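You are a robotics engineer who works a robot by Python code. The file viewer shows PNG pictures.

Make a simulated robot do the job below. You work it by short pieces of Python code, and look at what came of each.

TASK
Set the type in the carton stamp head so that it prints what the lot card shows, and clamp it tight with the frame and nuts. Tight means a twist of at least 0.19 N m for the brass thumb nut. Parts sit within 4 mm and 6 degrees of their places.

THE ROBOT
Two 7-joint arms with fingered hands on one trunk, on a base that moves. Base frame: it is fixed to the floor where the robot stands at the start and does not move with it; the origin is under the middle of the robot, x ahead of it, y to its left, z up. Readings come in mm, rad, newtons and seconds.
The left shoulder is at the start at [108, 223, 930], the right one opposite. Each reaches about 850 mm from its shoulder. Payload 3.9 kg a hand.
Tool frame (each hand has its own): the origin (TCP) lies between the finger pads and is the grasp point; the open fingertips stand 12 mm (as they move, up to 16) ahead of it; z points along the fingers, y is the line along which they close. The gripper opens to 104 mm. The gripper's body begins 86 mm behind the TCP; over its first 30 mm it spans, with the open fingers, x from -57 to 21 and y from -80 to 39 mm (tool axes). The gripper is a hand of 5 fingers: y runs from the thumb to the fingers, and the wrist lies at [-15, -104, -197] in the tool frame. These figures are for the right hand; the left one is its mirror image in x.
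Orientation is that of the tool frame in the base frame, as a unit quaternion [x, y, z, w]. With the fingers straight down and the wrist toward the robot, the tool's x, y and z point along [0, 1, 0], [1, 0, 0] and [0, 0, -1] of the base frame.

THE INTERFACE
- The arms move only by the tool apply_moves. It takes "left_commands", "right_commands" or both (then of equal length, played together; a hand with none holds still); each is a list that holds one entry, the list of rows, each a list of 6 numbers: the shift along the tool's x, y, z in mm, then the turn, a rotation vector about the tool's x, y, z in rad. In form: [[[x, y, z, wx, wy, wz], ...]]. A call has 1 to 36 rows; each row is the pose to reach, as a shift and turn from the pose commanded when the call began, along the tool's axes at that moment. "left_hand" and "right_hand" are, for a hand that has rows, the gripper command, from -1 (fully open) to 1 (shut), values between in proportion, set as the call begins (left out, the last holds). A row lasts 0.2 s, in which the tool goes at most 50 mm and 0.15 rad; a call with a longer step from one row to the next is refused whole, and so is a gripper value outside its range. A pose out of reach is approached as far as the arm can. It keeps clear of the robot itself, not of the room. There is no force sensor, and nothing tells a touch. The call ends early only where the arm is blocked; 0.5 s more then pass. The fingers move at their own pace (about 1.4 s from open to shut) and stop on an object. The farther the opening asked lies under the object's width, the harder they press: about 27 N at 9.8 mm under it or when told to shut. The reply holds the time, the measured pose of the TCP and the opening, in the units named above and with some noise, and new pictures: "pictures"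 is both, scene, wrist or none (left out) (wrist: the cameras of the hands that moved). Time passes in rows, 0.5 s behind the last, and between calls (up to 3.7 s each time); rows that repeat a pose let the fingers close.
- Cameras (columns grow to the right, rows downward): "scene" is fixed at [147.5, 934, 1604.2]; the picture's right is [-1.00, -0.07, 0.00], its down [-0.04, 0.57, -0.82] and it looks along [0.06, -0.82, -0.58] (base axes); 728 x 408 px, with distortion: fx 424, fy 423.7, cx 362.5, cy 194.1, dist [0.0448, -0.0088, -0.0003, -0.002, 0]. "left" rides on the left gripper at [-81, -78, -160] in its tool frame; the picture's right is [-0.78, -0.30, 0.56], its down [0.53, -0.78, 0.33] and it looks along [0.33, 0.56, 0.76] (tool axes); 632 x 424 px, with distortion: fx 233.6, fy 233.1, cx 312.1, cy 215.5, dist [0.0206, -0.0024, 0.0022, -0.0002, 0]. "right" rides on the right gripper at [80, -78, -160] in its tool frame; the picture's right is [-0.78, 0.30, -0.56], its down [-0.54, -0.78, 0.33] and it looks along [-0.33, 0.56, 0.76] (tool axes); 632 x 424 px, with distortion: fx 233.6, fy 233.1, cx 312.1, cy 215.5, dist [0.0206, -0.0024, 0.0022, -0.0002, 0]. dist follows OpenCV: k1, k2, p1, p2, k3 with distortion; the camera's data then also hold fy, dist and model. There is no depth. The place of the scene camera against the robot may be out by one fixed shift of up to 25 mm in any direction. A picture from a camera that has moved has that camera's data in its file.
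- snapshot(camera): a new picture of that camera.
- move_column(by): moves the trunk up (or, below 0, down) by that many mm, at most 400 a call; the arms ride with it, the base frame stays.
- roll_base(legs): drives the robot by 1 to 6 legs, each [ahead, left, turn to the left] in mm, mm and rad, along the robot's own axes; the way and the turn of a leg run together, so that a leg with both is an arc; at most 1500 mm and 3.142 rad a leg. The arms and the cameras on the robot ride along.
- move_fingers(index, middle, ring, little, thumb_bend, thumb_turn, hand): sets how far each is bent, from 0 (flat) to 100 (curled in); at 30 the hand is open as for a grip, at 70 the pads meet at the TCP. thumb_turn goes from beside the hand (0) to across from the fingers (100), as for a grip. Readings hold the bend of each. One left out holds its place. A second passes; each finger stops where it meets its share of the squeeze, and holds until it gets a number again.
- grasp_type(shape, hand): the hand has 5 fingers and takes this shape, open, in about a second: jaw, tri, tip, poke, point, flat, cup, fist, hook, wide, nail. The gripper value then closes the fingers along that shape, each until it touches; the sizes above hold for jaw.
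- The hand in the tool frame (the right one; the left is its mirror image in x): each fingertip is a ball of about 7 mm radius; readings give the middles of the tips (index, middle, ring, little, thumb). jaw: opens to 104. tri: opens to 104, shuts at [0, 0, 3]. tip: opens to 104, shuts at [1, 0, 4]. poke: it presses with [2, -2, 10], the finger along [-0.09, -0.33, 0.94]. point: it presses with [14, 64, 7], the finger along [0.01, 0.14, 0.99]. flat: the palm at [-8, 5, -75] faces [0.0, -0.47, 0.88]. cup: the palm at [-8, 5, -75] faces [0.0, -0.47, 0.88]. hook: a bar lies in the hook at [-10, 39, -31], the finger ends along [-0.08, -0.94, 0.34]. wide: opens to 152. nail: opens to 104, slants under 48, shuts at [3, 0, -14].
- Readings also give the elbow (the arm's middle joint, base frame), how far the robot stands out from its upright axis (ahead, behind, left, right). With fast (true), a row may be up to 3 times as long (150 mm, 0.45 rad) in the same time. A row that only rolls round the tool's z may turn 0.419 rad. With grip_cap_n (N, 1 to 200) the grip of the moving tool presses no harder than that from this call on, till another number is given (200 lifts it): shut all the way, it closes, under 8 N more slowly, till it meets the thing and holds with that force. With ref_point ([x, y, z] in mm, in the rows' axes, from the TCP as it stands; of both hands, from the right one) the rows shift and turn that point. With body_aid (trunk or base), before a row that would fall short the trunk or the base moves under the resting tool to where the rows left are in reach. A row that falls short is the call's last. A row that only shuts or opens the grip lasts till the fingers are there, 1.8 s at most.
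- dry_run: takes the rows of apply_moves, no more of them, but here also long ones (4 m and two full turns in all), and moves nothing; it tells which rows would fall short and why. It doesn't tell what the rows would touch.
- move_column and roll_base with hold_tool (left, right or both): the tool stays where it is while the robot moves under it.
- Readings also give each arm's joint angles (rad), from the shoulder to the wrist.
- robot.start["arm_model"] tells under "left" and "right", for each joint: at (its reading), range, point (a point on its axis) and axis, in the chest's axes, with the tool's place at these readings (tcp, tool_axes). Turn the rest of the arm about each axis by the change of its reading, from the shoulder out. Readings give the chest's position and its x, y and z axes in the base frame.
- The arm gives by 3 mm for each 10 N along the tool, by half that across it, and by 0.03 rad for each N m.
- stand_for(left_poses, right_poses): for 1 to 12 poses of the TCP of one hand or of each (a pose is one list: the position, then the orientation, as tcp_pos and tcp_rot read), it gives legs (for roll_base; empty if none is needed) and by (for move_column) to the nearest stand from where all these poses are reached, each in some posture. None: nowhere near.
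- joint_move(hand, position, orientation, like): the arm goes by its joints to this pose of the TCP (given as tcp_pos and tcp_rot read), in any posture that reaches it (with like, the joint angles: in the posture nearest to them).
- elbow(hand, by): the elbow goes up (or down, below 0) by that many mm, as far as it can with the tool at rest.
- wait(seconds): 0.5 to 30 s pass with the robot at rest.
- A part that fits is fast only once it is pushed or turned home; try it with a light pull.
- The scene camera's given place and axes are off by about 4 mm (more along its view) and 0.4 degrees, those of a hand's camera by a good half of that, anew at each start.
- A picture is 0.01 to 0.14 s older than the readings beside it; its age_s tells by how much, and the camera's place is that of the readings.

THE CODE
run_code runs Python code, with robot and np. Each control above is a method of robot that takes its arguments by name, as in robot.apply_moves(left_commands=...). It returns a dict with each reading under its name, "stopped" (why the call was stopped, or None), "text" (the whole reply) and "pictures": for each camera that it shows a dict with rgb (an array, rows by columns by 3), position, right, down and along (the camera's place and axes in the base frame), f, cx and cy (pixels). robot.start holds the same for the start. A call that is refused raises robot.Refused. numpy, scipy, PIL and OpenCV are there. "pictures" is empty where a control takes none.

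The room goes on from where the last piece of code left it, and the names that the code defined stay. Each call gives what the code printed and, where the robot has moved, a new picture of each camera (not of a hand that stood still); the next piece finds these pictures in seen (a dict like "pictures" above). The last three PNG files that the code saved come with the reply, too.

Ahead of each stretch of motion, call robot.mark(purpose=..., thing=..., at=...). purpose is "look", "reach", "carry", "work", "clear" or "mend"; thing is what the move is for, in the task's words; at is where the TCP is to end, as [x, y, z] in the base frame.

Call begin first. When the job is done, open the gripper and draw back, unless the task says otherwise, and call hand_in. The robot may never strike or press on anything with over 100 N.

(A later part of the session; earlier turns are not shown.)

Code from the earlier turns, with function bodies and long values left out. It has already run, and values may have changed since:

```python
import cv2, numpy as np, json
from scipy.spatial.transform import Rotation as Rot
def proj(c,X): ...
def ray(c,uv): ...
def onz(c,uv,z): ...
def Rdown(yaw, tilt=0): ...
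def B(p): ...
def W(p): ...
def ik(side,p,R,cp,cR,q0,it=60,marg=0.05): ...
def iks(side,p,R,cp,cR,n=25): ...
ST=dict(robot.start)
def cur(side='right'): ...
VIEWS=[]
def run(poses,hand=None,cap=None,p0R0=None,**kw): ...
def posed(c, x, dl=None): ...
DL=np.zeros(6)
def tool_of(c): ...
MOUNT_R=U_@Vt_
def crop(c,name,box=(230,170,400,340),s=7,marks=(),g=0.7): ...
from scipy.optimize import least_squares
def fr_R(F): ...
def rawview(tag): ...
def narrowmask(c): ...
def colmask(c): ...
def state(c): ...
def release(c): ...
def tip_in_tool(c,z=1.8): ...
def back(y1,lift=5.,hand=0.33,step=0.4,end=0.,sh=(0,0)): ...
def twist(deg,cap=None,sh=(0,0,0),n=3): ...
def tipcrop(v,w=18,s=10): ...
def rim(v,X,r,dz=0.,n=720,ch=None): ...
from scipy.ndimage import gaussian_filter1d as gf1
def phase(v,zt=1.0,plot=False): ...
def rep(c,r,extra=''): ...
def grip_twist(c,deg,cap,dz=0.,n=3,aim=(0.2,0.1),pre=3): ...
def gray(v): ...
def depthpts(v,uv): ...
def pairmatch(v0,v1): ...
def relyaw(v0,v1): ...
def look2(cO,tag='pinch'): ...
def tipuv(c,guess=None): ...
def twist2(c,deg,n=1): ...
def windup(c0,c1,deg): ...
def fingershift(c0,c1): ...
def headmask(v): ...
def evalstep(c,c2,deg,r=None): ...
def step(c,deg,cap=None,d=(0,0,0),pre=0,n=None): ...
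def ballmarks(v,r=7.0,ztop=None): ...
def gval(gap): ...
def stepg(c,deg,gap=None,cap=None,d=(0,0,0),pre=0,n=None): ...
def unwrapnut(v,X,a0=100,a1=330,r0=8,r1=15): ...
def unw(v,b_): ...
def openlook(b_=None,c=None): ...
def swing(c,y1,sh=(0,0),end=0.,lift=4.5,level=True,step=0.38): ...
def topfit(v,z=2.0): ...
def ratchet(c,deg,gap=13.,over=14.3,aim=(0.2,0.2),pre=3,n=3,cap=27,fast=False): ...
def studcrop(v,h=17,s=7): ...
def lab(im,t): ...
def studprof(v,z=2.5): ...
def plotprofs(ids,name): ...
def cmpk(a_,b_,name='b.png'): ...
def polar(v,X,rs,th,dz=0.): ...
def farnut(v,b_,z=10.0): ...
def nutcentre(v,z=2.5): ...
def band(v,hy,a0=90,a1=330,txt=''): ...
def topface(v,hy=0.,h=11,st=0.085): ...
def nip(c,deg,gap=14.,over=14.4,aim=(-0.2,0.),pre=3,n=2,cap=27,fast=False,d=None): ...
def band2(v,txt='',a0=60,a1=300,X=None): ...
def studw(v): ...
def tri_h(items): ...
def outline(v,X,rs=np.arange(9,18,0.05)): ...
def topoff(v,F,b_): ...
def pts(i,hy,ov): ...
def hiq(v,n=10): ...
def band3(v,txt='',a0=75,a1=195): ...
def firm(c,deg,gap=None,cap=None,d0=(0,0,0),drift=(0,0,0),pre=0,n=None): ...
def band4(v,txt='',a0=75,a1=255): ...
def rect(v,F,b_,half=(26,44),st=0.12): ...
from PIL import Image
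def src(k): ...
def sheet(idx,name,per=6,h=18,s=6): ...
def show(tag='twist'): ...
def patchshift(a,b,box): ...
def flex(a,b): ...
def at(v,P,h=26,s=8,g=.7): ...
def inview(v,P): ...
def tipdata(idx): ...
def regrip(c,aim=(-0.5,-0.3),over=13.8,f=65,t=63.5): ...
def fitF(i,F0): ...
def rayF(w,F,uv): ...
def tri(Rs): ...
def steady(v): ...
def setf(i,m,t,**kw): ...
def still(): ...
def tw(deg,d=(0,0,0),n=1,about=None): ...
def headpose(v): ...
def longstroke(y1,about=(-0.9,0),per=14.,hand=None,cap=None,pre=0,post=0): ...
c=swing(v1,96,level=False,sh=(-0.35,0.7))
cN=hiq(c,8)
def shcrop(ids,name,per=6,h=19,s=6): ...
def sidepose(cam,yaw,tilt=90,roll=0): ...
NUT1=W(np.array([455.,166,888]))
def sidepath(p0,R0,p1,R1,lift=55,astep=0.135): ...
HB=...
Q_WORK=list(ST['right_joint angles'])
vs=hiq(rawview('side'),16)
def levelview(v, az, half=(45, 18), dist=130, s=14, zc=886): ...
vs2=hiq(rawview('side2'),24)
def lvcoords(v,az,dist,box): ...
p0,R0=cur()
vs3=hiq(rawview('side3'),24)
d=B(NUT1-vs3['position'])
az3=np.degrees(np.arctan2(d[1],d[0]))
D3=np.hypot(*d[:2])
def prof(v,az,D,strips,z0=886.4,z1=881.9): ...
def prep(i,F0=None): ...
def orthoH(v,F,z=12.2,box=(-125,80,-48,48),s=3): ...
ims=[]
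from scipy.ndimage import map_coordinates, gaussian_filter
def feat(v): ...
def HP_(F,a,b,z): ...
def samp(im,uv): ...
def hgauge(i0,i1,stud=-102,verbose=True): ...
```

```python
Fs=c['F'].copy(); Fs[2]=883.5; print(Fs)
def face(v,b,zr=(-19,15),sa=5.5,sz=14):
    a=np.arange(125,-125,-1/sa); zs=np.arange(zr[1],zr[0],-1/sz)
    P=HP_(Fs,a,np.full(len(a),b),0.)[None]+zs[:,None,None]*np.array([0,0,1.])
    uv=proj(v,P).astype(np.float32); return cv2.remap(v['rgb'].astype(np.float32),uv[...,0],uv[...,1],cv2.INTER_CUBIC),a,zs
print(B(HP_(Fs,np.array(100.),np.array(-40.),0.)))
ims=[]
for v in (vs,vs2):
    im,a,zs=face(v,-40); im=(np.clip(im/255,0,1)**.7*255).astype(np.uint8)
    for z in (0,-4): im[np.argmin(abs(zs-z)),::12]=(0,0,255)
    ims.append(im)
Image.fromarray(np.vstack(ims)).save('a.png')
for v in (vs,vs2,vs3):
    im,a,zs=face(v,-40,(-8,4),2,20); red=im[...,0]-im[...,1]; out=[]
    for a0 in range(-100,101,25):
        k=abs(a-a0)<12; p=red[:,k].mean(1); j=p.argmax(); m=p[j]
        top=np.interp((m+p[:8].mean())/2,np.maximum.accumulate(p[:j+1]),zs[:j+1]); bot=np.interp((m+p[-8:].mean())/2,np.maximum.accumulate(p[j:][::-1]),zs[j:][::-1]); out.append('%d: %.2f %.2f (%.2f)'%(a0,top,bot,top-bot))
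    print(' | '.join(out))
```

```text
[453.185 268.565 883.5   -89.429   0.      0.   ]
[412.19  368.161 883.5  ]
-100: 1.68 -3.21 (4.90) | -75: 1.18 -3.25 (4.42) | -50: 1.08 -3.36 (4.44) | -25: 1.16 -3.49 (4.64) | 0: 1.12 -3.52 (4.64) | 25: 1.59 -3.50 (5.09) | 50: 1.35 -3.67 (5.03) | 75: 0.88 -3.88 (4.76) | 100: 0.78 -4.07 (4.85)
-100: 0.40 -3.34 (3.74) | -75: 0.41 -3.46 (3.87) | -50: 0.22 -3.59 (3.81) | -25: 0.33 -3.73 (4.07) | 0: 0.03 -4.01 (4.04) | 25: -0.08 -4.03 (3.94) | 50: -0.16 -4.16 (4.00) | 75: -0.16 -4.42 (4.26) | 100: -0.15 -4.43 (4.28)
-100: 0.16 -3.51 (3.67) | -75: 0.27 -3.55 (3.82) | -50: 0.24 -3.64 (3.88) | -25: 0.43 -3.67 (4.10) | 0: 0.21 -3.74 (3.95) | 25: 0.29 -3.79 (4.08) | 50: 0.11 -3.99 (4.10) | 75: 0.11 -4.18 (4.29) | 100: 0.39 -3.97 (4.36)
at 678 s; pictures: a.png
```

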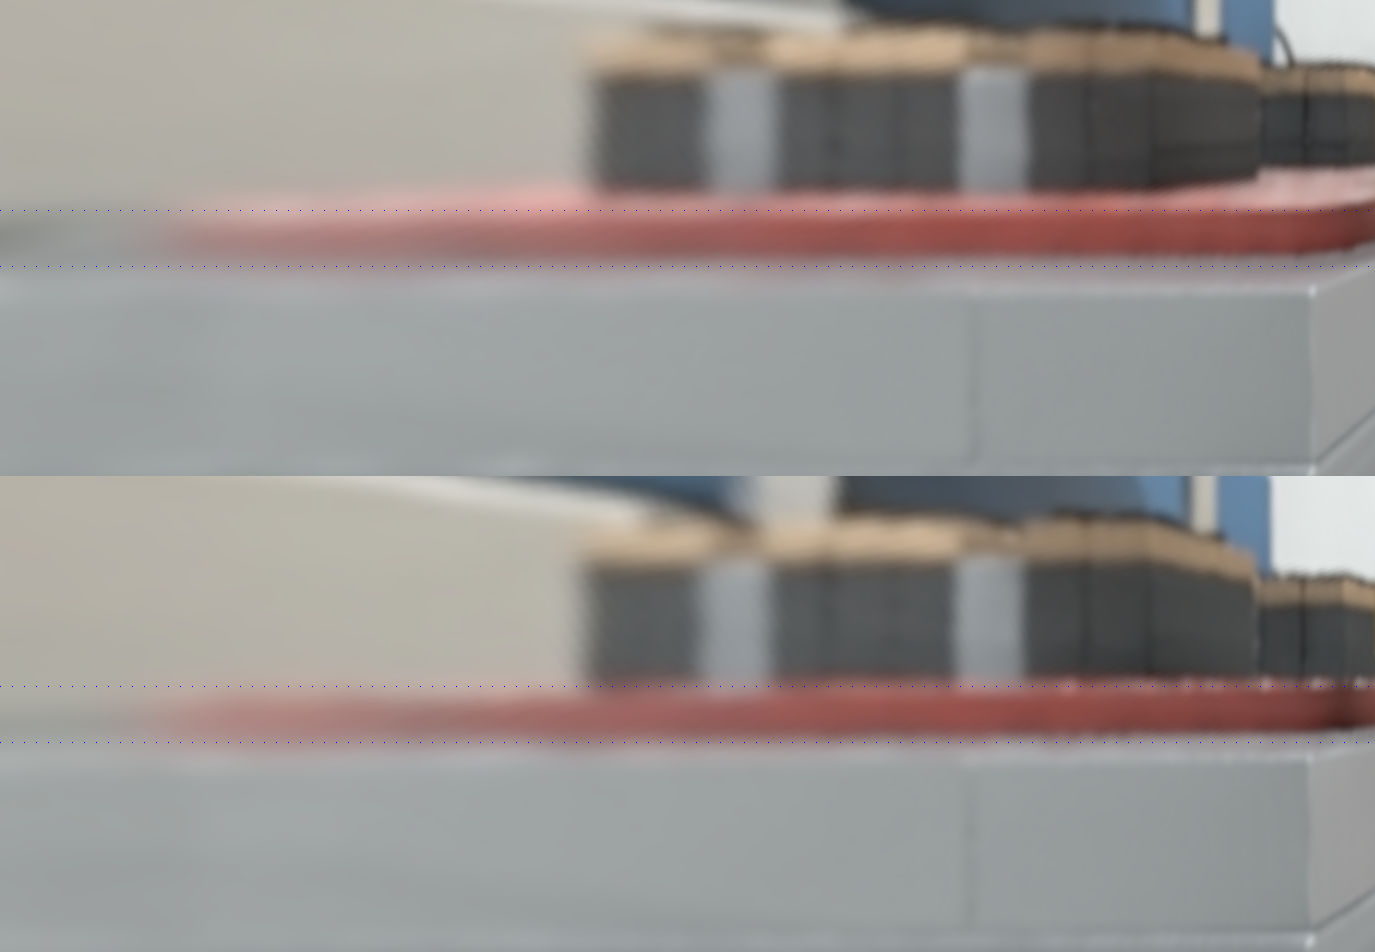

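```python
ims=[]
for v in (vs,vs2,vs3):
    im,a,zs=face(v,-40,(-36,15),2,20); Y=im.mean(-1); red=im[...,0]-im[...,1]; bl=im[...,2]-im[...,0]
    print('view')
    for a0 in range(-100,126,25):
        k=abs(a-a0)<12; p=red[:,k].mean(1); y=Y[:,k].mean(1)
        w=np.clip(p-p[(zs>-4)&(zs<1)].max()*.5,0,None)*((zs>-6)&(zs<3)); cen=(w*zs).sum()/w.sum()
        g=np.gradient(gf1(y,3)); kk=(zs<-22); zb=zs[kk][g[kk].argmin()]
        kk=(zs<-4)&(zs>-9); hl=y-gf1(y,25); zh=zs[kk][gf1(hl,2)[kk].argmax()]
        kk=(zs<12)&(zs>7); gr=np.gradient(gf1(p,3)); zt=zs[kk][gr[kk].argmin()]
        print('  a %4d red centre %.2f  head top %.2f  head bottom %.2f  tan %.2f | red-top %.2f red-bottom %.2f red-tan %.2f'%(a0,cen,zh,zb,zt,cen-zh,cen-zb,cen-zt))
    im,a,zs=face(v,-40,(-36,15),5.5,7); ims.append((np.clip(im/255,0,1)**.7*255).astype(np.uint8))
Image.fromarray(np.vstack(ims)).save('a.png')
```

```text
view
  a -100 red centre -0.83  head top -5.55  head bottom -24.75  tan 9.30 | red-top 4.72 red-bottom 23.92 red-tan -10.13
  a  -75 red centre -0.90  head top -5.55  head bottom -24.80  tan 10.00 | red-top 4.65 red-bottom 23.90 red-tan -10.90
  a  -50 red centre -1.03  head top -5.40  head bottom -24.90  tan 10.20 | red-top 4.37 red-bottom 23.87 red-tan -11.23
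  a  -25 red centre -1.04  head top -5.30  head bottom -24.90  tan 9.80 | red-top 4.26 red-bottom 23.86 red-tan -10.84
  a    0 red centre -1.10  head top -4.90  head bottom -24.90  tan 9.85 | red-top 3.80 red-bottom 23.80 red-tan -10.95
  a   25 red centre -0.70  head top -5.10  head bottom -24.75  tan 9.55 | red-top 4.40 red-bottom 24.05 red-tan -10.25
  a   50 red centre -0.90  head top -5.30  head bottom -24.70  tan 8.05 | red-top 4.40 red-bottom 23.80 red-tan -8.95
  a   75 red centre -1.34  head top -5.35  head bottom -24.60  tan 9.25 | red-top 4.01 red-bottom 23.26 red-tan -10.59
  a  100 red centre -1.21  head top -5.10  head bottom -24.55  tan 7.05 | red-top 3.89 red-bottom 23.34 red-tan -8.26
  a  125 red centre 2.02  head top -5.35  head bottom -24.30  tan 8.10 | red-top 7.37 red-bottom 26.32 red-tan -6.08
view
  a -100 red centre -1.41  head top -4.85  head bottom -24.20  tan 8.50 | red-top 3.44 red-bottom 22.79 red-tan -9.91
  a  -75 red centre -1.46  head top -4.80  head bottom -24.30  tan 9.10 | red-top 3.34 red-bottom 22.84 red-tan -10.56
  a  -50 red centre -1.64  head top -4.75  head bottom -24.45  tan 9.15 | red-top 3.11 red-bottom 22.81 red-tan -10.79
  a  -25 red centre -1.62  head top -4.80  head bottom -24.60  tan 8.90 | red-top 3.18 red-bottom 22.98 red-tan -10.52
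  a    0 red centre -1.95  head top -4.85  head bottom -24.60  tan 8.80 | red-top 2.90 red-bottom 22.65 red-tan -10.75
  a   25 red centre -2.00  head top -5.00  head bottom -24.55  tan 8.50 | red-top 3.00 red-bottom 22.55 red-tan -10.50
  a   50 red centre -2.07  head top -5.05  head bottom -24.55  tan 11.30 | red-top 2.98 red-bottom 22.48 red-tan -13.37
  a   75 red centre -2.16  head top -5.25  head bottom -24.50  tan 10.00 | red-top 3.09 red-bottom 22.34 red-tan -12.16
  a  100 red centre -2.00  head top -5.10  head bottom -24.50  tan 7.75 | red-top 3.10 red-bottom 22.50 red-tan -9.75
  a  125 red centre 1.58  head top -5.15  head bottom -24.40  tan 7.05 | red-top 6.73 red-bottom 25.98 red-tan -5.47
view
  a -100 red centre -1.64  head top -4.55  head bottom -24.65  tan 8.40 | red-top 2.91 red-bottom 23.01 red-tan -10.04
  a  -75 red centre -1.61  head top -4.70  head bottom -24.65  tan 8.95 | red-top 3.09 red-bottom 23.04 red-tan -10.56
  a  -50 red centre -1.66  head top -4.85  head bottom -24.75  tan 9.25 | red-top 3.19 red-bottom 23.09 red-tan -10.91
  a  -25 red centre -1.55  head top -4.70  head bottom -24.75  tan 8.90 | red-top 3.15 red-bottom 23.20 red-tan -10.45
  a    0 red centre -1.75  head top -4.70  head bottom -24.60  tan 9.10 | red-top 2.95 red-bottom 22.85 red-tan -10.85
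  a   25 red centre -1.70  head top -4.80  head bottom -24.55  tan 8.65 | red-top 3.10 red-bottom 22.85 red-tan -10.35
  a   50 red centre -1.86  head top -4.80  head bottom -24.40  tan 10.75 | red-top 2.94 red-bottom 22.54 red-tan -12.61
  a   75 red centre -1.91  head top -4.90  head bottom -24.25  tan 10.40 | red-top 2.99 red-bottom 22.34 red-tan -12.31
  a  100 red centre -1.59  head top -4.55  head bottom -24.05  tan 12.00 | red-top 2.96 red-bottom 22.46 red-tan -13.59
  a  125 red centre 1.63  head top -4.15  head bottom -23.90  tan 10.40 | red-top 5.78 red-bottom 25.53 red-tan -8.77
at 678 s; pictures: a.png
```

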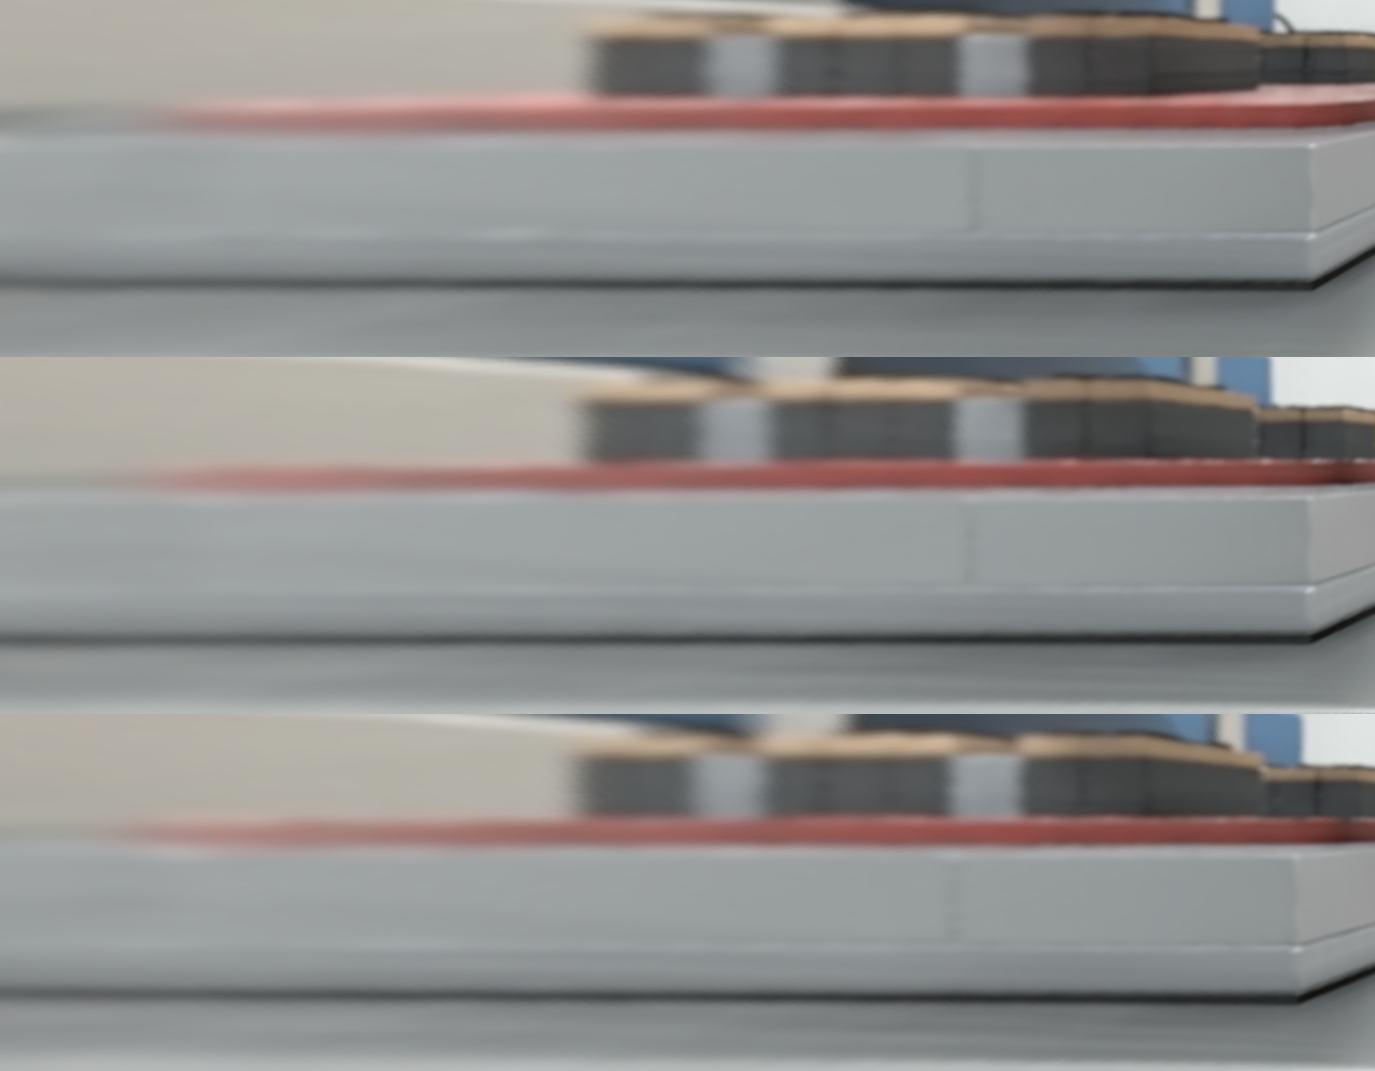

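```python
cp=np.array(ST['chest position']); cR=np.array(ST['chest axes']).T; hd=ST['robot x, y, heading'][2]; fw=np.array([np.cos(hd),np.sin(hd),0])
qS=np.array(ST['right_joint angles']); pS,RS=cur()
def follow(q,pa,Ra,pb,Rb,cp_,n=10):
    rv=Rot.from_matrix(Ra.T@Rb).as_rotvec(); em=0
    for s in np.linspace(0,1,n+1)[1:]:
        q,e,Ps=ik('right',pa+(pb-pa)*s,Ra@Rot.from_rotvec(rv*s).as_matrix(),cp_,cR,q,it=30); em=max(em,e)
    return q,em,Ps
for back in (70,100,130):
    cp2=cp-fw*back; print('back',back)
    for cam,yaw,roll in [((350,275,884),15,10),((350,290,884),5,10),((345,320,884),-5,10)]:
        p,R=sidepose(cam,yaw,85,roll); q,em,Ps=follow(qS.copy(),pS-fw*back,RS,p,R,cp2)
        Y=MOUNT_R@R.T@(W(np.array([452.,370,886]))-W(np.array(cam,float)))
        print('  ',cam,yaw,'tcp',B(p).round(0),'err %.1f'%em,q.round(2),'elbow',B(Ps[3]).round(0),'px',(Y[:2]/Y[2]).round(2),'mm/px %.2f'%(Y[2]/233),'hand vmax %.0f zmin %.0f'%(B(p+HB@R.T)[:,1].max(),(p+HB@R.T)[:,2].min()))
    for st in ((455,166,897),(453,370,897)):
        out=[]
        for sgn in (1,-1):
            q,e,Ps=ik('right',W(np.array(st,float)),Rdown(96),cp2,cR,np.array(Q_WORK)); y=96
            while e<2 and abs(y)<170: y+=4*sgn; q,e,Ps=ik('right',W(np.array(st,float)),Rdown(y),cp2,cR,q,it=30,marg=0.01)
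            out.append(y)
        print('   yaw range',st,out)
```

```text
back 70
   (350, 275, 884) 15 tcp [495. 379. 962.] err 4.3 [ 1.58  0.8  -1.01  2.33  0.42 -0.76 -0.35] elbow [318. -54. 861.] px [-0.36 -0.08] mm/px 0.56 hand vmax 430 zmin 933
   (350, 290, 884) 5 tcp [511. 367. 962.] err 10.1 [ 1.64  0.75 -1.08  2.33  0.26 -0.97 -0.21] elbow [331. -39. 871.] px [-0.33 -0.17] mm/px 0.52 hand vmax 427 zmin 933
   (345, 320, 884) -5 tcp [517. 368. 962.] err 14.6 [ 1.69  0.63 -1.15  2.32  0.13 -1.24 -0.15] elbow [353.  -3. 876.] px [-0.35 -0.11] mm/px 0.48 hand vmax 442 zmin 933
   yaw range (455, 166, 897) [172, -136]
   yaw range (453, 370, 897) [172, -128]
back 100
   (350, 275, 884) 15 tcp [495. 379. 962.] err 1.2 [ 2.63  0.73 -2.24  2.22  2.78  0.63 -2.15] elbow [ 257.  -45. 1089.] px [-0.36 -0.08] mm/px 0.56 hand vmax 430 zmin 933
   (350, 290, 884) 5 tcp [511. 367. 962.] err 7.5 [ 2.81  0.53 -2.47  2.23  2.81  0.87 -1.95] elbow [ 245.    6. 1145.] px [-0.33 -0.17] mm/px 0.52 hand vmax 427 zmin 933
   (345, 320, 884) -5 tcp [517. 368. 962.] err 7.3 [ 1.67  0.62 -1.14  2.22  0.14 -1.15 -0.18] elbow [324.  -4. 872.] px [-0.35 -0.11] mm/px 0.48 hand vmax 442 zmin 933
   yaw range (455, 166, 897) [172, -140]
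   yaw range (453, 370, 897) [172, -120]
back 130
   (350, 275, 884) 15 tcp [495. 379. 962.] err 1.5 [ 2.59  0.71 -2.23  2.11  2.72  0.57 -2.09] elbow [ 237.  -40. 1084.] px [-0.36 -0.08] mm/px 0.56 hand vmax 430 zmin 933
   (350, 290, 884) 5 tcp [511. 367. 962.] err 1.5 [ 2.82  0.45 -2.52  2.12  2.81  0.83 -1.86] elbow [ 217.   27. 1157.] px [-0.33 -0.17] mm/px 0.52 hand vmax 427 zmin 933
   (345, 320, 884) -5 tcp [517. 368. 962.] err 0.6 [ 1.7   0.62 -1.17  2.12  0.14 -1.05 -0.16] elbow [296.  -7. 879.] px [-0.35 -0.11] mm/px 0.48 hand vmax 442 zmin 933
   yaw range (455, 166, 897) [168, -140]
   yaw range (453, 370, 897) [164, -108]
at 678 s; pictures: none, as the robot has not moved
```

```python
def tri2v(a,ua,b,ub):
    Rs=[(0,0,a['position'],np.array(ray(a,ua))),(1,0,b['position'],np.array(ray(b,ub)))]; X,e=tri(Rs); return B(X).round(0),e
print(tri2v(cN,(339,37.5),vs,(277.5,41)),tri2v(cN,(327.5,51.5),vs,(259,31)))
ML_P=np.array([-81,-78,-160.]); ML_R=np.array([[-0.777,-0.298,0.556],[0.535,-0.777,0.331],[0.333,0.556,0.762]])
def lpose(cam,azz,tilt=85,roll=0):
    R=Rdown(-90+azz)@Rot.from_euler('y',np.radians(tilt)).as_matrix()@Rot.from_euler('z',np.radians(-roll)).as_matrix()
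    return W(np.array(cam,float))-R@ML_P,R
HBL=HB*[-1,1,1]; qL=np.array(ST['left_joint angles']); pL,RL=cur('left'); N2=W(np.array([452.,370,886]))
for cam,azz,roll in [((335,400,884),-30,10),((335,400,884),-20,10),((340,370,884),-15,10),((340,370,884),0,10),((325,430,884),-35,15),((310,450,884),-35,15),((310,420,884),-35,0)]:
    p,R=lpose(cam,azz,85,roll); Y=ML_R@R.T@(N2-W(np.array(cam,float))); sol=iks('left',p,R,cp,cR,10)
    q=qL.copy(); rv=Rot.from_matrix(RL.T@R).as_rotvec(); em=0
    for s in np.linspace(0,1,13)[1:]:
        q,e,Ps=ik('left',pL+(p-pL)*s,RL@Rot.from_rotvec(rv*s).as_matrix(),cp,cR,q,it=30); em=max(em,e)
    print(cam,azz,'tcp',B(p).round(0),'z',B(R[:,2]).round(2),'px',(Y[:2]/Y[2]).round(2),'mm/px %.2f'%(Y[2]/233),'nsol',len(sol),'path err %.1f end %.1f'%(em,e),q.round(2),'elbow',B(Ps[3]).round(0),'wrist',B(Ps[5]).round(0),'rot %.0f'%np.degrees(np.linalg.norm(rv)))
```

```text
(array([348., 469., 907.]), [(0, 0, [0.9, -0.3, -0.2]), (1, 0, [-0.9, 0.3, 0.2])]) (array([348., 468., 883.]), [(0, 0, [-0.8, 0.2, 0.2]), (1, 0, [0.8, -0.2, -0.2])])
(335, 400, 884) -30 tcp [449. 262. 963.] z [ 0.86 -0.5  -0.09] px [0.77 0.92] mm/px 0.33 nsol 4 path err 85.9 end 0.0 [ 1.78  0.41 -1.27  2.31  0.38 -0.64 -0.21] elbow [368. 741. 896.] wrist [331. 452. 977.] rot 121
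(335, 400, 884) -20 tcp [471. 284. 963.] z [ 0.94 -0.34 -0.09] px [0.64 0.6 ] mm/px 0.39 nsol 3 path err 81.2 end 0.0 [ 1.85  0.42 -1.33  2.33  0.25 -0.82 -0.05] elbow [369. 743. 914.] wrist [322. 450. 977.] rot 115
(340, 370, 884) -15 tcp [486. 266. 963.] z [ 0.96 -0.26 -0.09] px [0.76 0.89] mm/px 0.31 nsol 4 path err 74.6 end 0.0 [ 1.97  0.32 -1.44  2.27  0.15 -0.94  0.11] elbow [382. 715. 949.] wrist [323. 419. 977.] rot 112
(340, 370, 884) 0 tcp [508. 307. 963.] z [ 1.    0.   -0.09] px [0.58 0.46] mm/px 0.39 nsol 3 path err 67.0 end 0.0 [ 2.08  0.3  -1.53  2.29  0.13 -1.24  0.24] elbow [381. 707. 985.] wrist [311. 413. 977.] rot 103
(325, 430, 884) -35 tcp [431. 289. 968.] z [ 0.82 -0.57 -0.09] px [0.66 0.71] mm/px 0.43 nsol 7 path err 90.5 end 0.0 [ 1.61  0.5  -1.1   2.37  0.59 -0.55 -0.41] elbow [345. 766. 851.] wrist [330. 488. 973.] rot 121
(310, 450, 884) -35 tcp [416. 309. 968.] z [ 0.82 -0.57 -0.09] px [0.63 0.59] mm/px 0.53 nsol 4 path err 95.0 end 0.1 [ 1.5   0.51 -0.97  2.44  0.72 -0.62 -0.56] elbow [331. 770. 822.] wrist [315. 508. 973.] rot 121
(310, 420, 884) -35 tcp [402. 261. 951.] z [ 0.82 -0.57 -0.09] px [0.88 0.94] mm/px 0.40 nsol 5 path err 94.8 end 0.0 [ 1.78  0.41 -1.23  2.41  0.6  -0.7  -0.49] elbow [369. 740. 896.] wrist [302. 458. 983.] rot 132
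at 678 s; pictures: none, as the robot has not moved
```

```python
N1=W(np.array([455.,166,886])); rs=np.random.default_rng(1)
FIST=np.array([[x,y,z] for x in (-28,58) for y,z in ((41,-55),(41,-20),(10,-12),(-52,-30),(-70,-100),(0,-120))])
def rim_ok(P,m=18):
    Pb=B(P); bench=(Pb[:,0]>390-m)&(Pb[:,2]>760-m); legs=(Pb[:,0]>390-m)&((Pb[:,1]<70)|(Pb[:,1]>400)); side=(Pb[:,0]>348-m)&(Pb[:,1]>468-m)
    return not (bench|legs|side).any()
def chest_d(P):
    L=(np.atleast_2d(P)-cp)@cR; q=np.abs(L-[10,0,-40])-[105,145,150]; return np.linalg.norm(np.maximum(q,0),axis=1)
SHL=cp+cR@np.array([37.3,222.8,0]); cand=[]
Rs=Rot.random(60000,random_state=2).as_matrix()
for cu in (200,220,240,260,280,300):
  for cv_ in (200,230,260,290,320):
    cam=W(np.array([cu,cv_,884.])); Y1=np.einsum('ij,nkj,k->ni',ML_R,Rs,N1-cam); Y2=np.einsum('ij,nkj,k->ni',ML_R,Rs,N2-cam)
    def vis(Y):
        x,y=Y[:,0]/Y[:,2],Y[:,1]/Y[:,2]; return (Y[:,2]>0)&(abs(x)<1.22)&(abs(y)<.8)&((x>.3)|(y<-.42))
    v1_,v2_=vis(Y1),vis(Y2); wr=cam+Rs@(np.array([15,-104,-197.])-ML_P); dS=np.linalg.norm(wr-SHL,axis=1)
    ok=v1_&(dS>300)&(chest_d(wr)>60)&(B(wr)[:,0]<325)
    for k in np.nonzero(ok)[0]:
        R=Rs[k]; p=cam-R@ML_P; P=p+FIST@R.T
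        if rim_ok(P) and chest_d(P).min()>15: cand.append((Y1[k,2]/233,bool(v2_[k]),Y2[k,2]/233,cu,cv_,k))
print(len(cand),sum(c_[1] for c_ in cand))
def tryc(c_):
    R=Rs[c_[5]]; cam=W(np.array([c_[3],c_[4],884.])); p=cam-R@ML_P; q=qL.copy(); rv=Rot.from_matrix(RL.T@R).as_rotvec(); em=0
    for s in np.linspace(0,1,7)[1:]:
        q,e,Ps=ik('left',pL+(p-pL)*s,RL@Rot.from_rotvec(rv*s).as_matrix(),cp,cR,q,it=20); em=max(em,e)
    return e,em,q,Ps,p,R,np.degrees(np.linalg.norm(rv))
for both in (True,False):
    L=sorted([c_ for c_ in cand if c_[1]==both],key=lambda c_:c_[0]); n=0
    for c_ in L[::max(1,len(L)//120)][:120]:
        e,em,q,Ps,p,R,an=tryc(c_)
        if e<2 and B(Ps[3])[0]<290:
            print(both,'%.2f %.2f'%(c_[0],c_[2]),c_[3:],'tcp',B(p).round(0),'z',B(R[:,2]).round(2),'y',B(R[:,1]).round(2),'em %.0f'%em,q.round(1),'elbow',B(Ps[3]).round(0),'wr',B(Ps[5]).round(0),'rot %.0f'%an); n+=1
            if n>=10: break
```

```text
5981 281
False 0.53 -0.26 (300, 290, np.int64(34546)) tcp [285. 106. 949.] z [-0.55 -0.63  0.55] y [ 0.83 -0.33  0.45] em 63 [ 0.9 -0.2 -1.3  1.8  0.4  0.3  1.7] elbow [255. 527. 662.] wr [309. 255. 784.] rot 141
False 0.61 -0.24 (260, 290, np.int64(53934)) tcp [254.  96. 909.] z [-0.54 -0.77  0.34] y [ 0.81 -0.37  0.46] em 78 [ 0.9 -0.1 -1.4  1.9  0.3  0.1  1.6] elbow [247. 550. 653.] wr [281. 277. 780.] rot 128
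False 0.65 -0.19 (240, 290, np.int64(35832)) tcp [247.  96. 906.] z [-0.53 -0.82  0.24] y [ 0.74 -0.31  0.59] em 101 [ 0.9 -0.1 -1.4  1.9  0.5  0.1  1.3] elbow [257. 556. 658.] wr [279. 281. 786.] rot 124
False 0.65 -0.16 (220, 230, np.int64(11326)) tcp [281.  46. 856.] z [-0.29 -0.95 -0.08] y [ 0.74 -0.27  0.61] em 83 [ 1.  -0.2 -1.4  1.9 -0.4 -0.3  1.9] elbow [272. 538. 672.] wr [269. 261. 795.] rot 101
False 0.67 -0.16 (300, 290, np.int64(51548)) tcp [314. 101. 931.] z [-0.07 -0.67  0.74] y [ 0.86 -0.42 -0.29] em 77 [ 0.3 -0.3 -1.2  2.   0.2 -0.3  2.1] elbow [ 89. 467. 628.] wr [231. 267. 806.] rot 146
False 0.69 -0.09 (220, 230, np.int64(28941)) tcp [285.  50. 842.] z [-0.24 -0.97 -0.03] y [ 0.87 -0.23  0.44] em 85 [ 0.9 -0.2 -1.5  1.9 -0.5 -0.5  2.2] elbow [262. 541. 664.] wr [248. 264. 787.] rot 99
False 0.70 -0.12 (280, 290, np.int64(11431)) tcp [301.  97. 908.] z [-0.36 -0.81  0.46] y [ 0.93 -0.27  0.25] em 76 [ 0.7 -0.2 -1.2  1.9  0.1 -0.   1.8] elbow [191. 528. 630.] wr [277. 278. 778.] rot 126
False 0.72 -0.07 (280, 290, np.int64(50982)) tcp [308. 106. 824.] z [-0.1  -0.96  0.25] y [ 0.93 -0.18 -0.32] em 88 [ 0.5 -0.1 -1.3  2.1 -0.1 -0.7  2.2] elbow [152. 544. 615.] wr [225. 312. 796.] rot 111
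False 0.73 -0.10 (260, 290, np.int64(11431)) tcp [281.  97. 908.] z [-0.36 -0.81  0.46] y [ 0.93 -0.27  0.25] em 104 [ 0.6 -0.2 -1.3  1.9  0.2 -0.1  1.7] elbow [172. 524. 624.] wr [257. 278. 778.] rot 126
False 0.73 -0.13 (200, 290, np.int64(58763)) tcp [216.  98. 849.] z [-0.49 -0.87 -0.02] y [ 0.75 -0.43  0.49] em 107 [ 0.8 -0.  -1.4  2.1  0.2 -0.3  1.5] elbow [239. 579. 645.] wr [240. 312. 788.] rot 109
at 678 s; pictures: none, as the robot has not moved
```

```python
def hg2(i0,i1,stud=-102,use=('head','glyph'),tw_=3.,zw=.15,verbose=True,dbg=False):
    v0,v1=prep(i0),prep(i1); F0=v0['F'].copy(); F1=v1['F'].copy()
    for v,F in ((v0,F0),(v1,F1)):   # slide along the view so that both frames stand at the same height
        C=HP_(F,np.array(stud*.8),np.array(0.),0.); d=C-v['position']; F[:3]+=B(d*(882.5-F[2])/d[2])
    f0,f1=feat(v0),feat(v1); dil=lambda m:cv2.dilate(m.astype(np.uint8),np.ones((5,5),np.uint8))>0
    m0=dil(narrowmask(v0)|colmask(v0)); m1=dil(narrowmask(v1)|colmask(v1)); G=[]; sg=np.sign(stud)
    if 'glyph' in use:
        for bc in (-21,21):
            a,b=np.meshgrid(np.arange(-62,62,.8),bc+np.arange(-6.5,6.6,.8)); G.append(('Y',a.ravel(),b.ravel(),12.3,.5))
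    if 'frame' in use:
        for bc in (-40,40):
            a,b=np.meshgrid(np.arange(-110,110,.8),bc+np.arange(-2.5,2.6,.7)); G.append(('red',a.ravel(),b.ravel(),0.,1.))
        b,a=np.meshgrid(np.arange(-36,36,.5),sg*116+np.arange(-2.5,2.6,.7)); G.append(('red',a.ravel(),b.ravel(),0.,1.5))
    if 'head' in use:
        for z,w in ((-3.5,3.),(-22.,1.5)):
            for bc in (-48,48):
                if z<-10 and bc>0: continue
                a,b=np.meshgrid(np.arange(-119,119,.8),bc+np.arange(-2.5,2.6,.7)); G.append(('Y',a.ravel(),b.ravel(),z,w))
            b,a=np.meshgrid(np.arange(-47,47,.5),sg*120+np.arange(-2.,2.6,.7)); G.append(('Y',a.ravel(),b.ravel(),z,w))
    S=[]; pts_=[]
    for ch,a,b,z,w in G:
        X0=HP_(F0,a,b,z); X1=HP_(F1,a,b,z); u0=proj(v0,X0); u1=proj(v1,X1); ok=np.abs(a-stud)<130
        for u,m in ((u0,m0),(u1,m1)):
            ins=(u[:,0]>4)&(u[:,0]<627)&(u[:,1]>4)&(u[:,1]<419); ui=np.clip(u.round().astype(int),0,[631,423]); ok&=ins&~m[ui[:,1],ui[:,0]]
        if ok.sum()>60: S.append((ch,X1[ok],samp(f0[ch],u0[ok]),w,np.c_[np.ones(ok.sum()),a[ok]/50,b[ok]/50])); pts_.append(u0[ok])
    if dbg: crop(v0,'a.png',box=(215,110,400,310),s=6,marks=[p[k:k+1] for p in pts_ for k in range(0,len(p),23)])
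    o1=HP_(F1,np.array(stud*.8),np.array(0.),0.); dv=(o1-v1['position']); dv/=np.linalg.norm(dv)
    def mv(X,x): return o1+(X-o1)@Rot.from_rotvec(x[3:6]/100).as_matrix().T+x[:3]
    def res(x):
        out=[]
        for ch,X,t,w,E in S:
            s=samp(f1[ch],proj(v1,mv(X,x))); A=np.c_[s,E]; out.append(w*(A@np.linalg.lstsq(A,t,rcond=None)[0]-t))
        return np.concatenate(out)
    def full(x):
        r_=res(x); return np.r_[np.sign(r_)*.03*np.sqrt(2*(np.sqrt(1+(r_/.03)**2)-1)),x[3:5]*tw_,x[2]*zw]
    s=least_squares(full,np.zeros(6),x_scale=.1); x=s.x
    cam=v0['position']; C0=np.array(onz(v0,tipuv(v0),882.5+12.3)).ravel(); h=(C0-cam); e=np.r_[h[:2],0]/np.hypot(*h[:2]); e2=np.array([-e[1],e[0],0])
    th,rr=np.meshgrid(np.radians(np.arange(-95,96,3)),np.arange(9.3,14.2,.4)); Xn=C0+rr.ravel()[:,None]*(np.cos(th.ravel())[:,None]*e+np.sin(th.ravel())[:,None]*e2)
    o0,R0_=fr_R(F0); o1_,R1_=fr_R(F1); T=lambda X:mv(o1_+(X-o0)@R0_@R1_.T,x); Xn1=T(Xn)
    u0=proj(v0,Xn); t=samp(f0['red'],u0)-samp(f0['yel'],u0)
    def g(v): 
        a=v['rgb'].astype(float); return dil((a[...,1]>a[...,0]*1.02)&(a[...,1]>a[...,2]*1.15))
    ok=~g(v0)[tuple(u0.round().astype(int).T[::-1])]&~g(v1)[tuple(proj(v1,Xn1).round().astype(int).T[::-1])]; t=t[ok]; Xn1=Xn1[ok]; im1=f1['red']-f1['yel']
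    def r2(y):
        s=samp(im1,proj(v1,Xn1+[0,0,y[0]]+y[1]*e2)); A=np.c_[s,np.ones(len(s))]; return A@np.linalg.lstsq(A,t,rcond=None)[0]-t
    s2=least_squares(r2,np.zeros(2),loss='soft_l1',f_scale=.03,x_scale=.1)
    return s2.x,x
hg2(298,340,use=('head','glyph','frame'),dbg=True)
for i in (340,342,344,249,256,258,235,168,165,163,161):
    o=[]
    for use in (('head',),('frame',),('head','glyph','frame')):
        y,x=hg2(298,i,use=use); o.append('%s dh %+.2f side %+.2f z %+.1f'%(''.join(u[0] for u in use),y[0],y[1],x[2]))
    print(i,' | '.join(o))
for i in (181,183,185,187,204):
    o=[]
    for use in (('head',),('frame',),('head','glyph','frame')):
        y,x=hg2(189,i,102,use=use); o.append('%s dh %+.2f side %+.2f z %+.1f'%(''.join(u[0] for u in use),y[0],y[1],x[2]))
    print(i,' | '.join(o))
```

```text
340 h dh -0.57 side +0.36 z +0.7 | f dh -0.31 side +0.33 z -0.1 | hgf dh -0.11 side +0.26 z -0.3
342 h dh +0.48 side -0.10 z +0.2 | f dh +0.38 side -0.30 z -0.2 | hgf dh -0.06 side -0.06 z +1.1
344 h dh -0.76 side +0.27 z +1.1 | f dh -0.27 side -0.16 z -0.1 | hgf dh -0.11 side -0.06 z -0.5
249 h dh -0.75 side +1.68 z +0.1 | f dh +1.08 side -0.09 z +0.0 | hgf dh +0.24 side +0.16 z +1.4
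256 h dh -2.53 side -0.31 z -0.3 | f dh -0.79 side -0.20 z -0.1 | hgf dh -1.12 side +0.08 z -0.9
258 h dh -1.36 side +1.30 z -0.1 | f dh -0.88 side +0.41 z -0.0 | hgf dh -1.19 side +0.59 z +0.0
235 h dh -0.95 side +0.92 z +0.4 | f dh +0.52 side +0.10 z +0.2 | hgf dh -0.16 side +0.85 z -0.0
168 h dh -0.10 side +1.27 z -0.3 | f dh +0.44 side +0.22 z +0.0 | hgf dh +0.26 side +1.07 z -0.8
165 h dh -0.09 side +1.06 z -0.2 | f dh +1.45 side +0.32 z +0.2 | hgf dh +1.19 side +0.81 z -1.0
163 h dh +0.27 side +0.66 z -0.0 | f dh +1.32 side +0.37 z +0.1 | hgf dh +1.61 side +0.36 z -1.6
161 h dh +0.82 side +0.83 z -0.0 | f dh +1.69 side +0.33 z +0.1 | hgf dh +1.81 side +0.47 z -1.5
181 h dh +0.44 side -0.04 z -0.6 | f dh +2.49 side -0.08 z -0.1 | hgf dh +1.58 side +0.08 z -0.5
183 h dh +0.74 side +0.09 z -1.2 | f dh +2.18 side +0.29 z -0.5 | hgf dh +0.81 side +0.15 z -1.0
185 h dh -0.49 side -0.17 z -0.0 | f dh +1.27 side -0.03 z +0.1 | hgf dh +0.61 side -0.02 z -0.2
187 h dh -0.79 side -0.11 z -1.2 | f dh +1.03 side -0.30 z -1.1 | hgf dh +0.28 side -0.04 z -1.3
204 h dh -0.44 side -0.01 z -0.5 | f dh +1.55 side -1.17 z +0.3 | hgf dh -1.59 side -0.36 z +0.4
at 678 s; pictures: a.png
```

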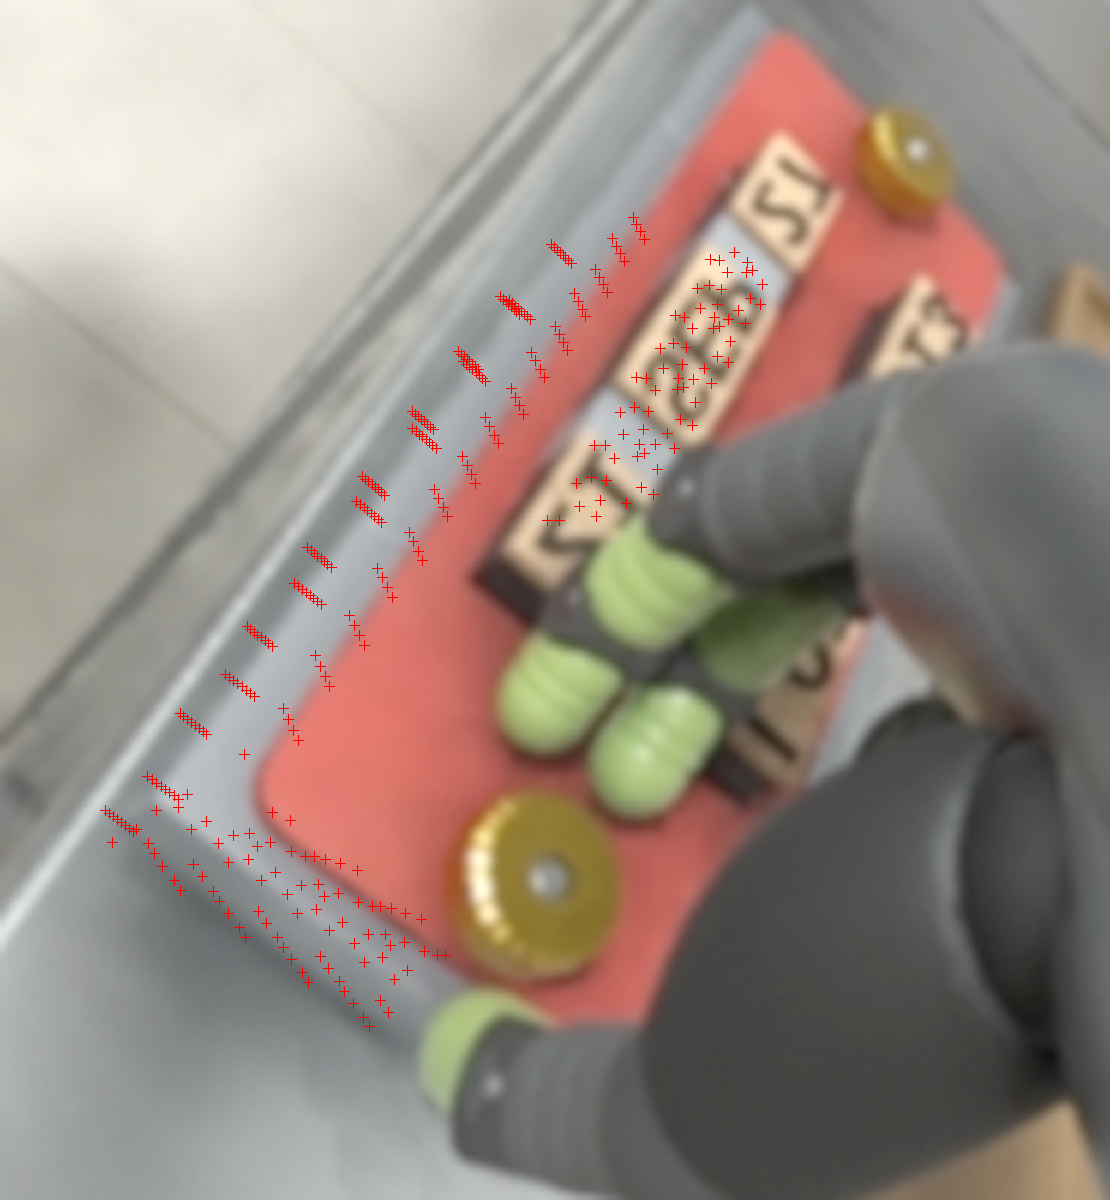

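```python
shcrop([240,246,311,321,285,289,269,276, 192,198,208,220,228,229,213,224],'a.png',per=8,h=10,s=9)
shcrop([264,284,268,170,275,253,307,259, 207,197,203,204,189,187,235,168],'b.png',per=8,h=10,s=9)
```

```text
at 678 s; pictures: a.png, b.png
```

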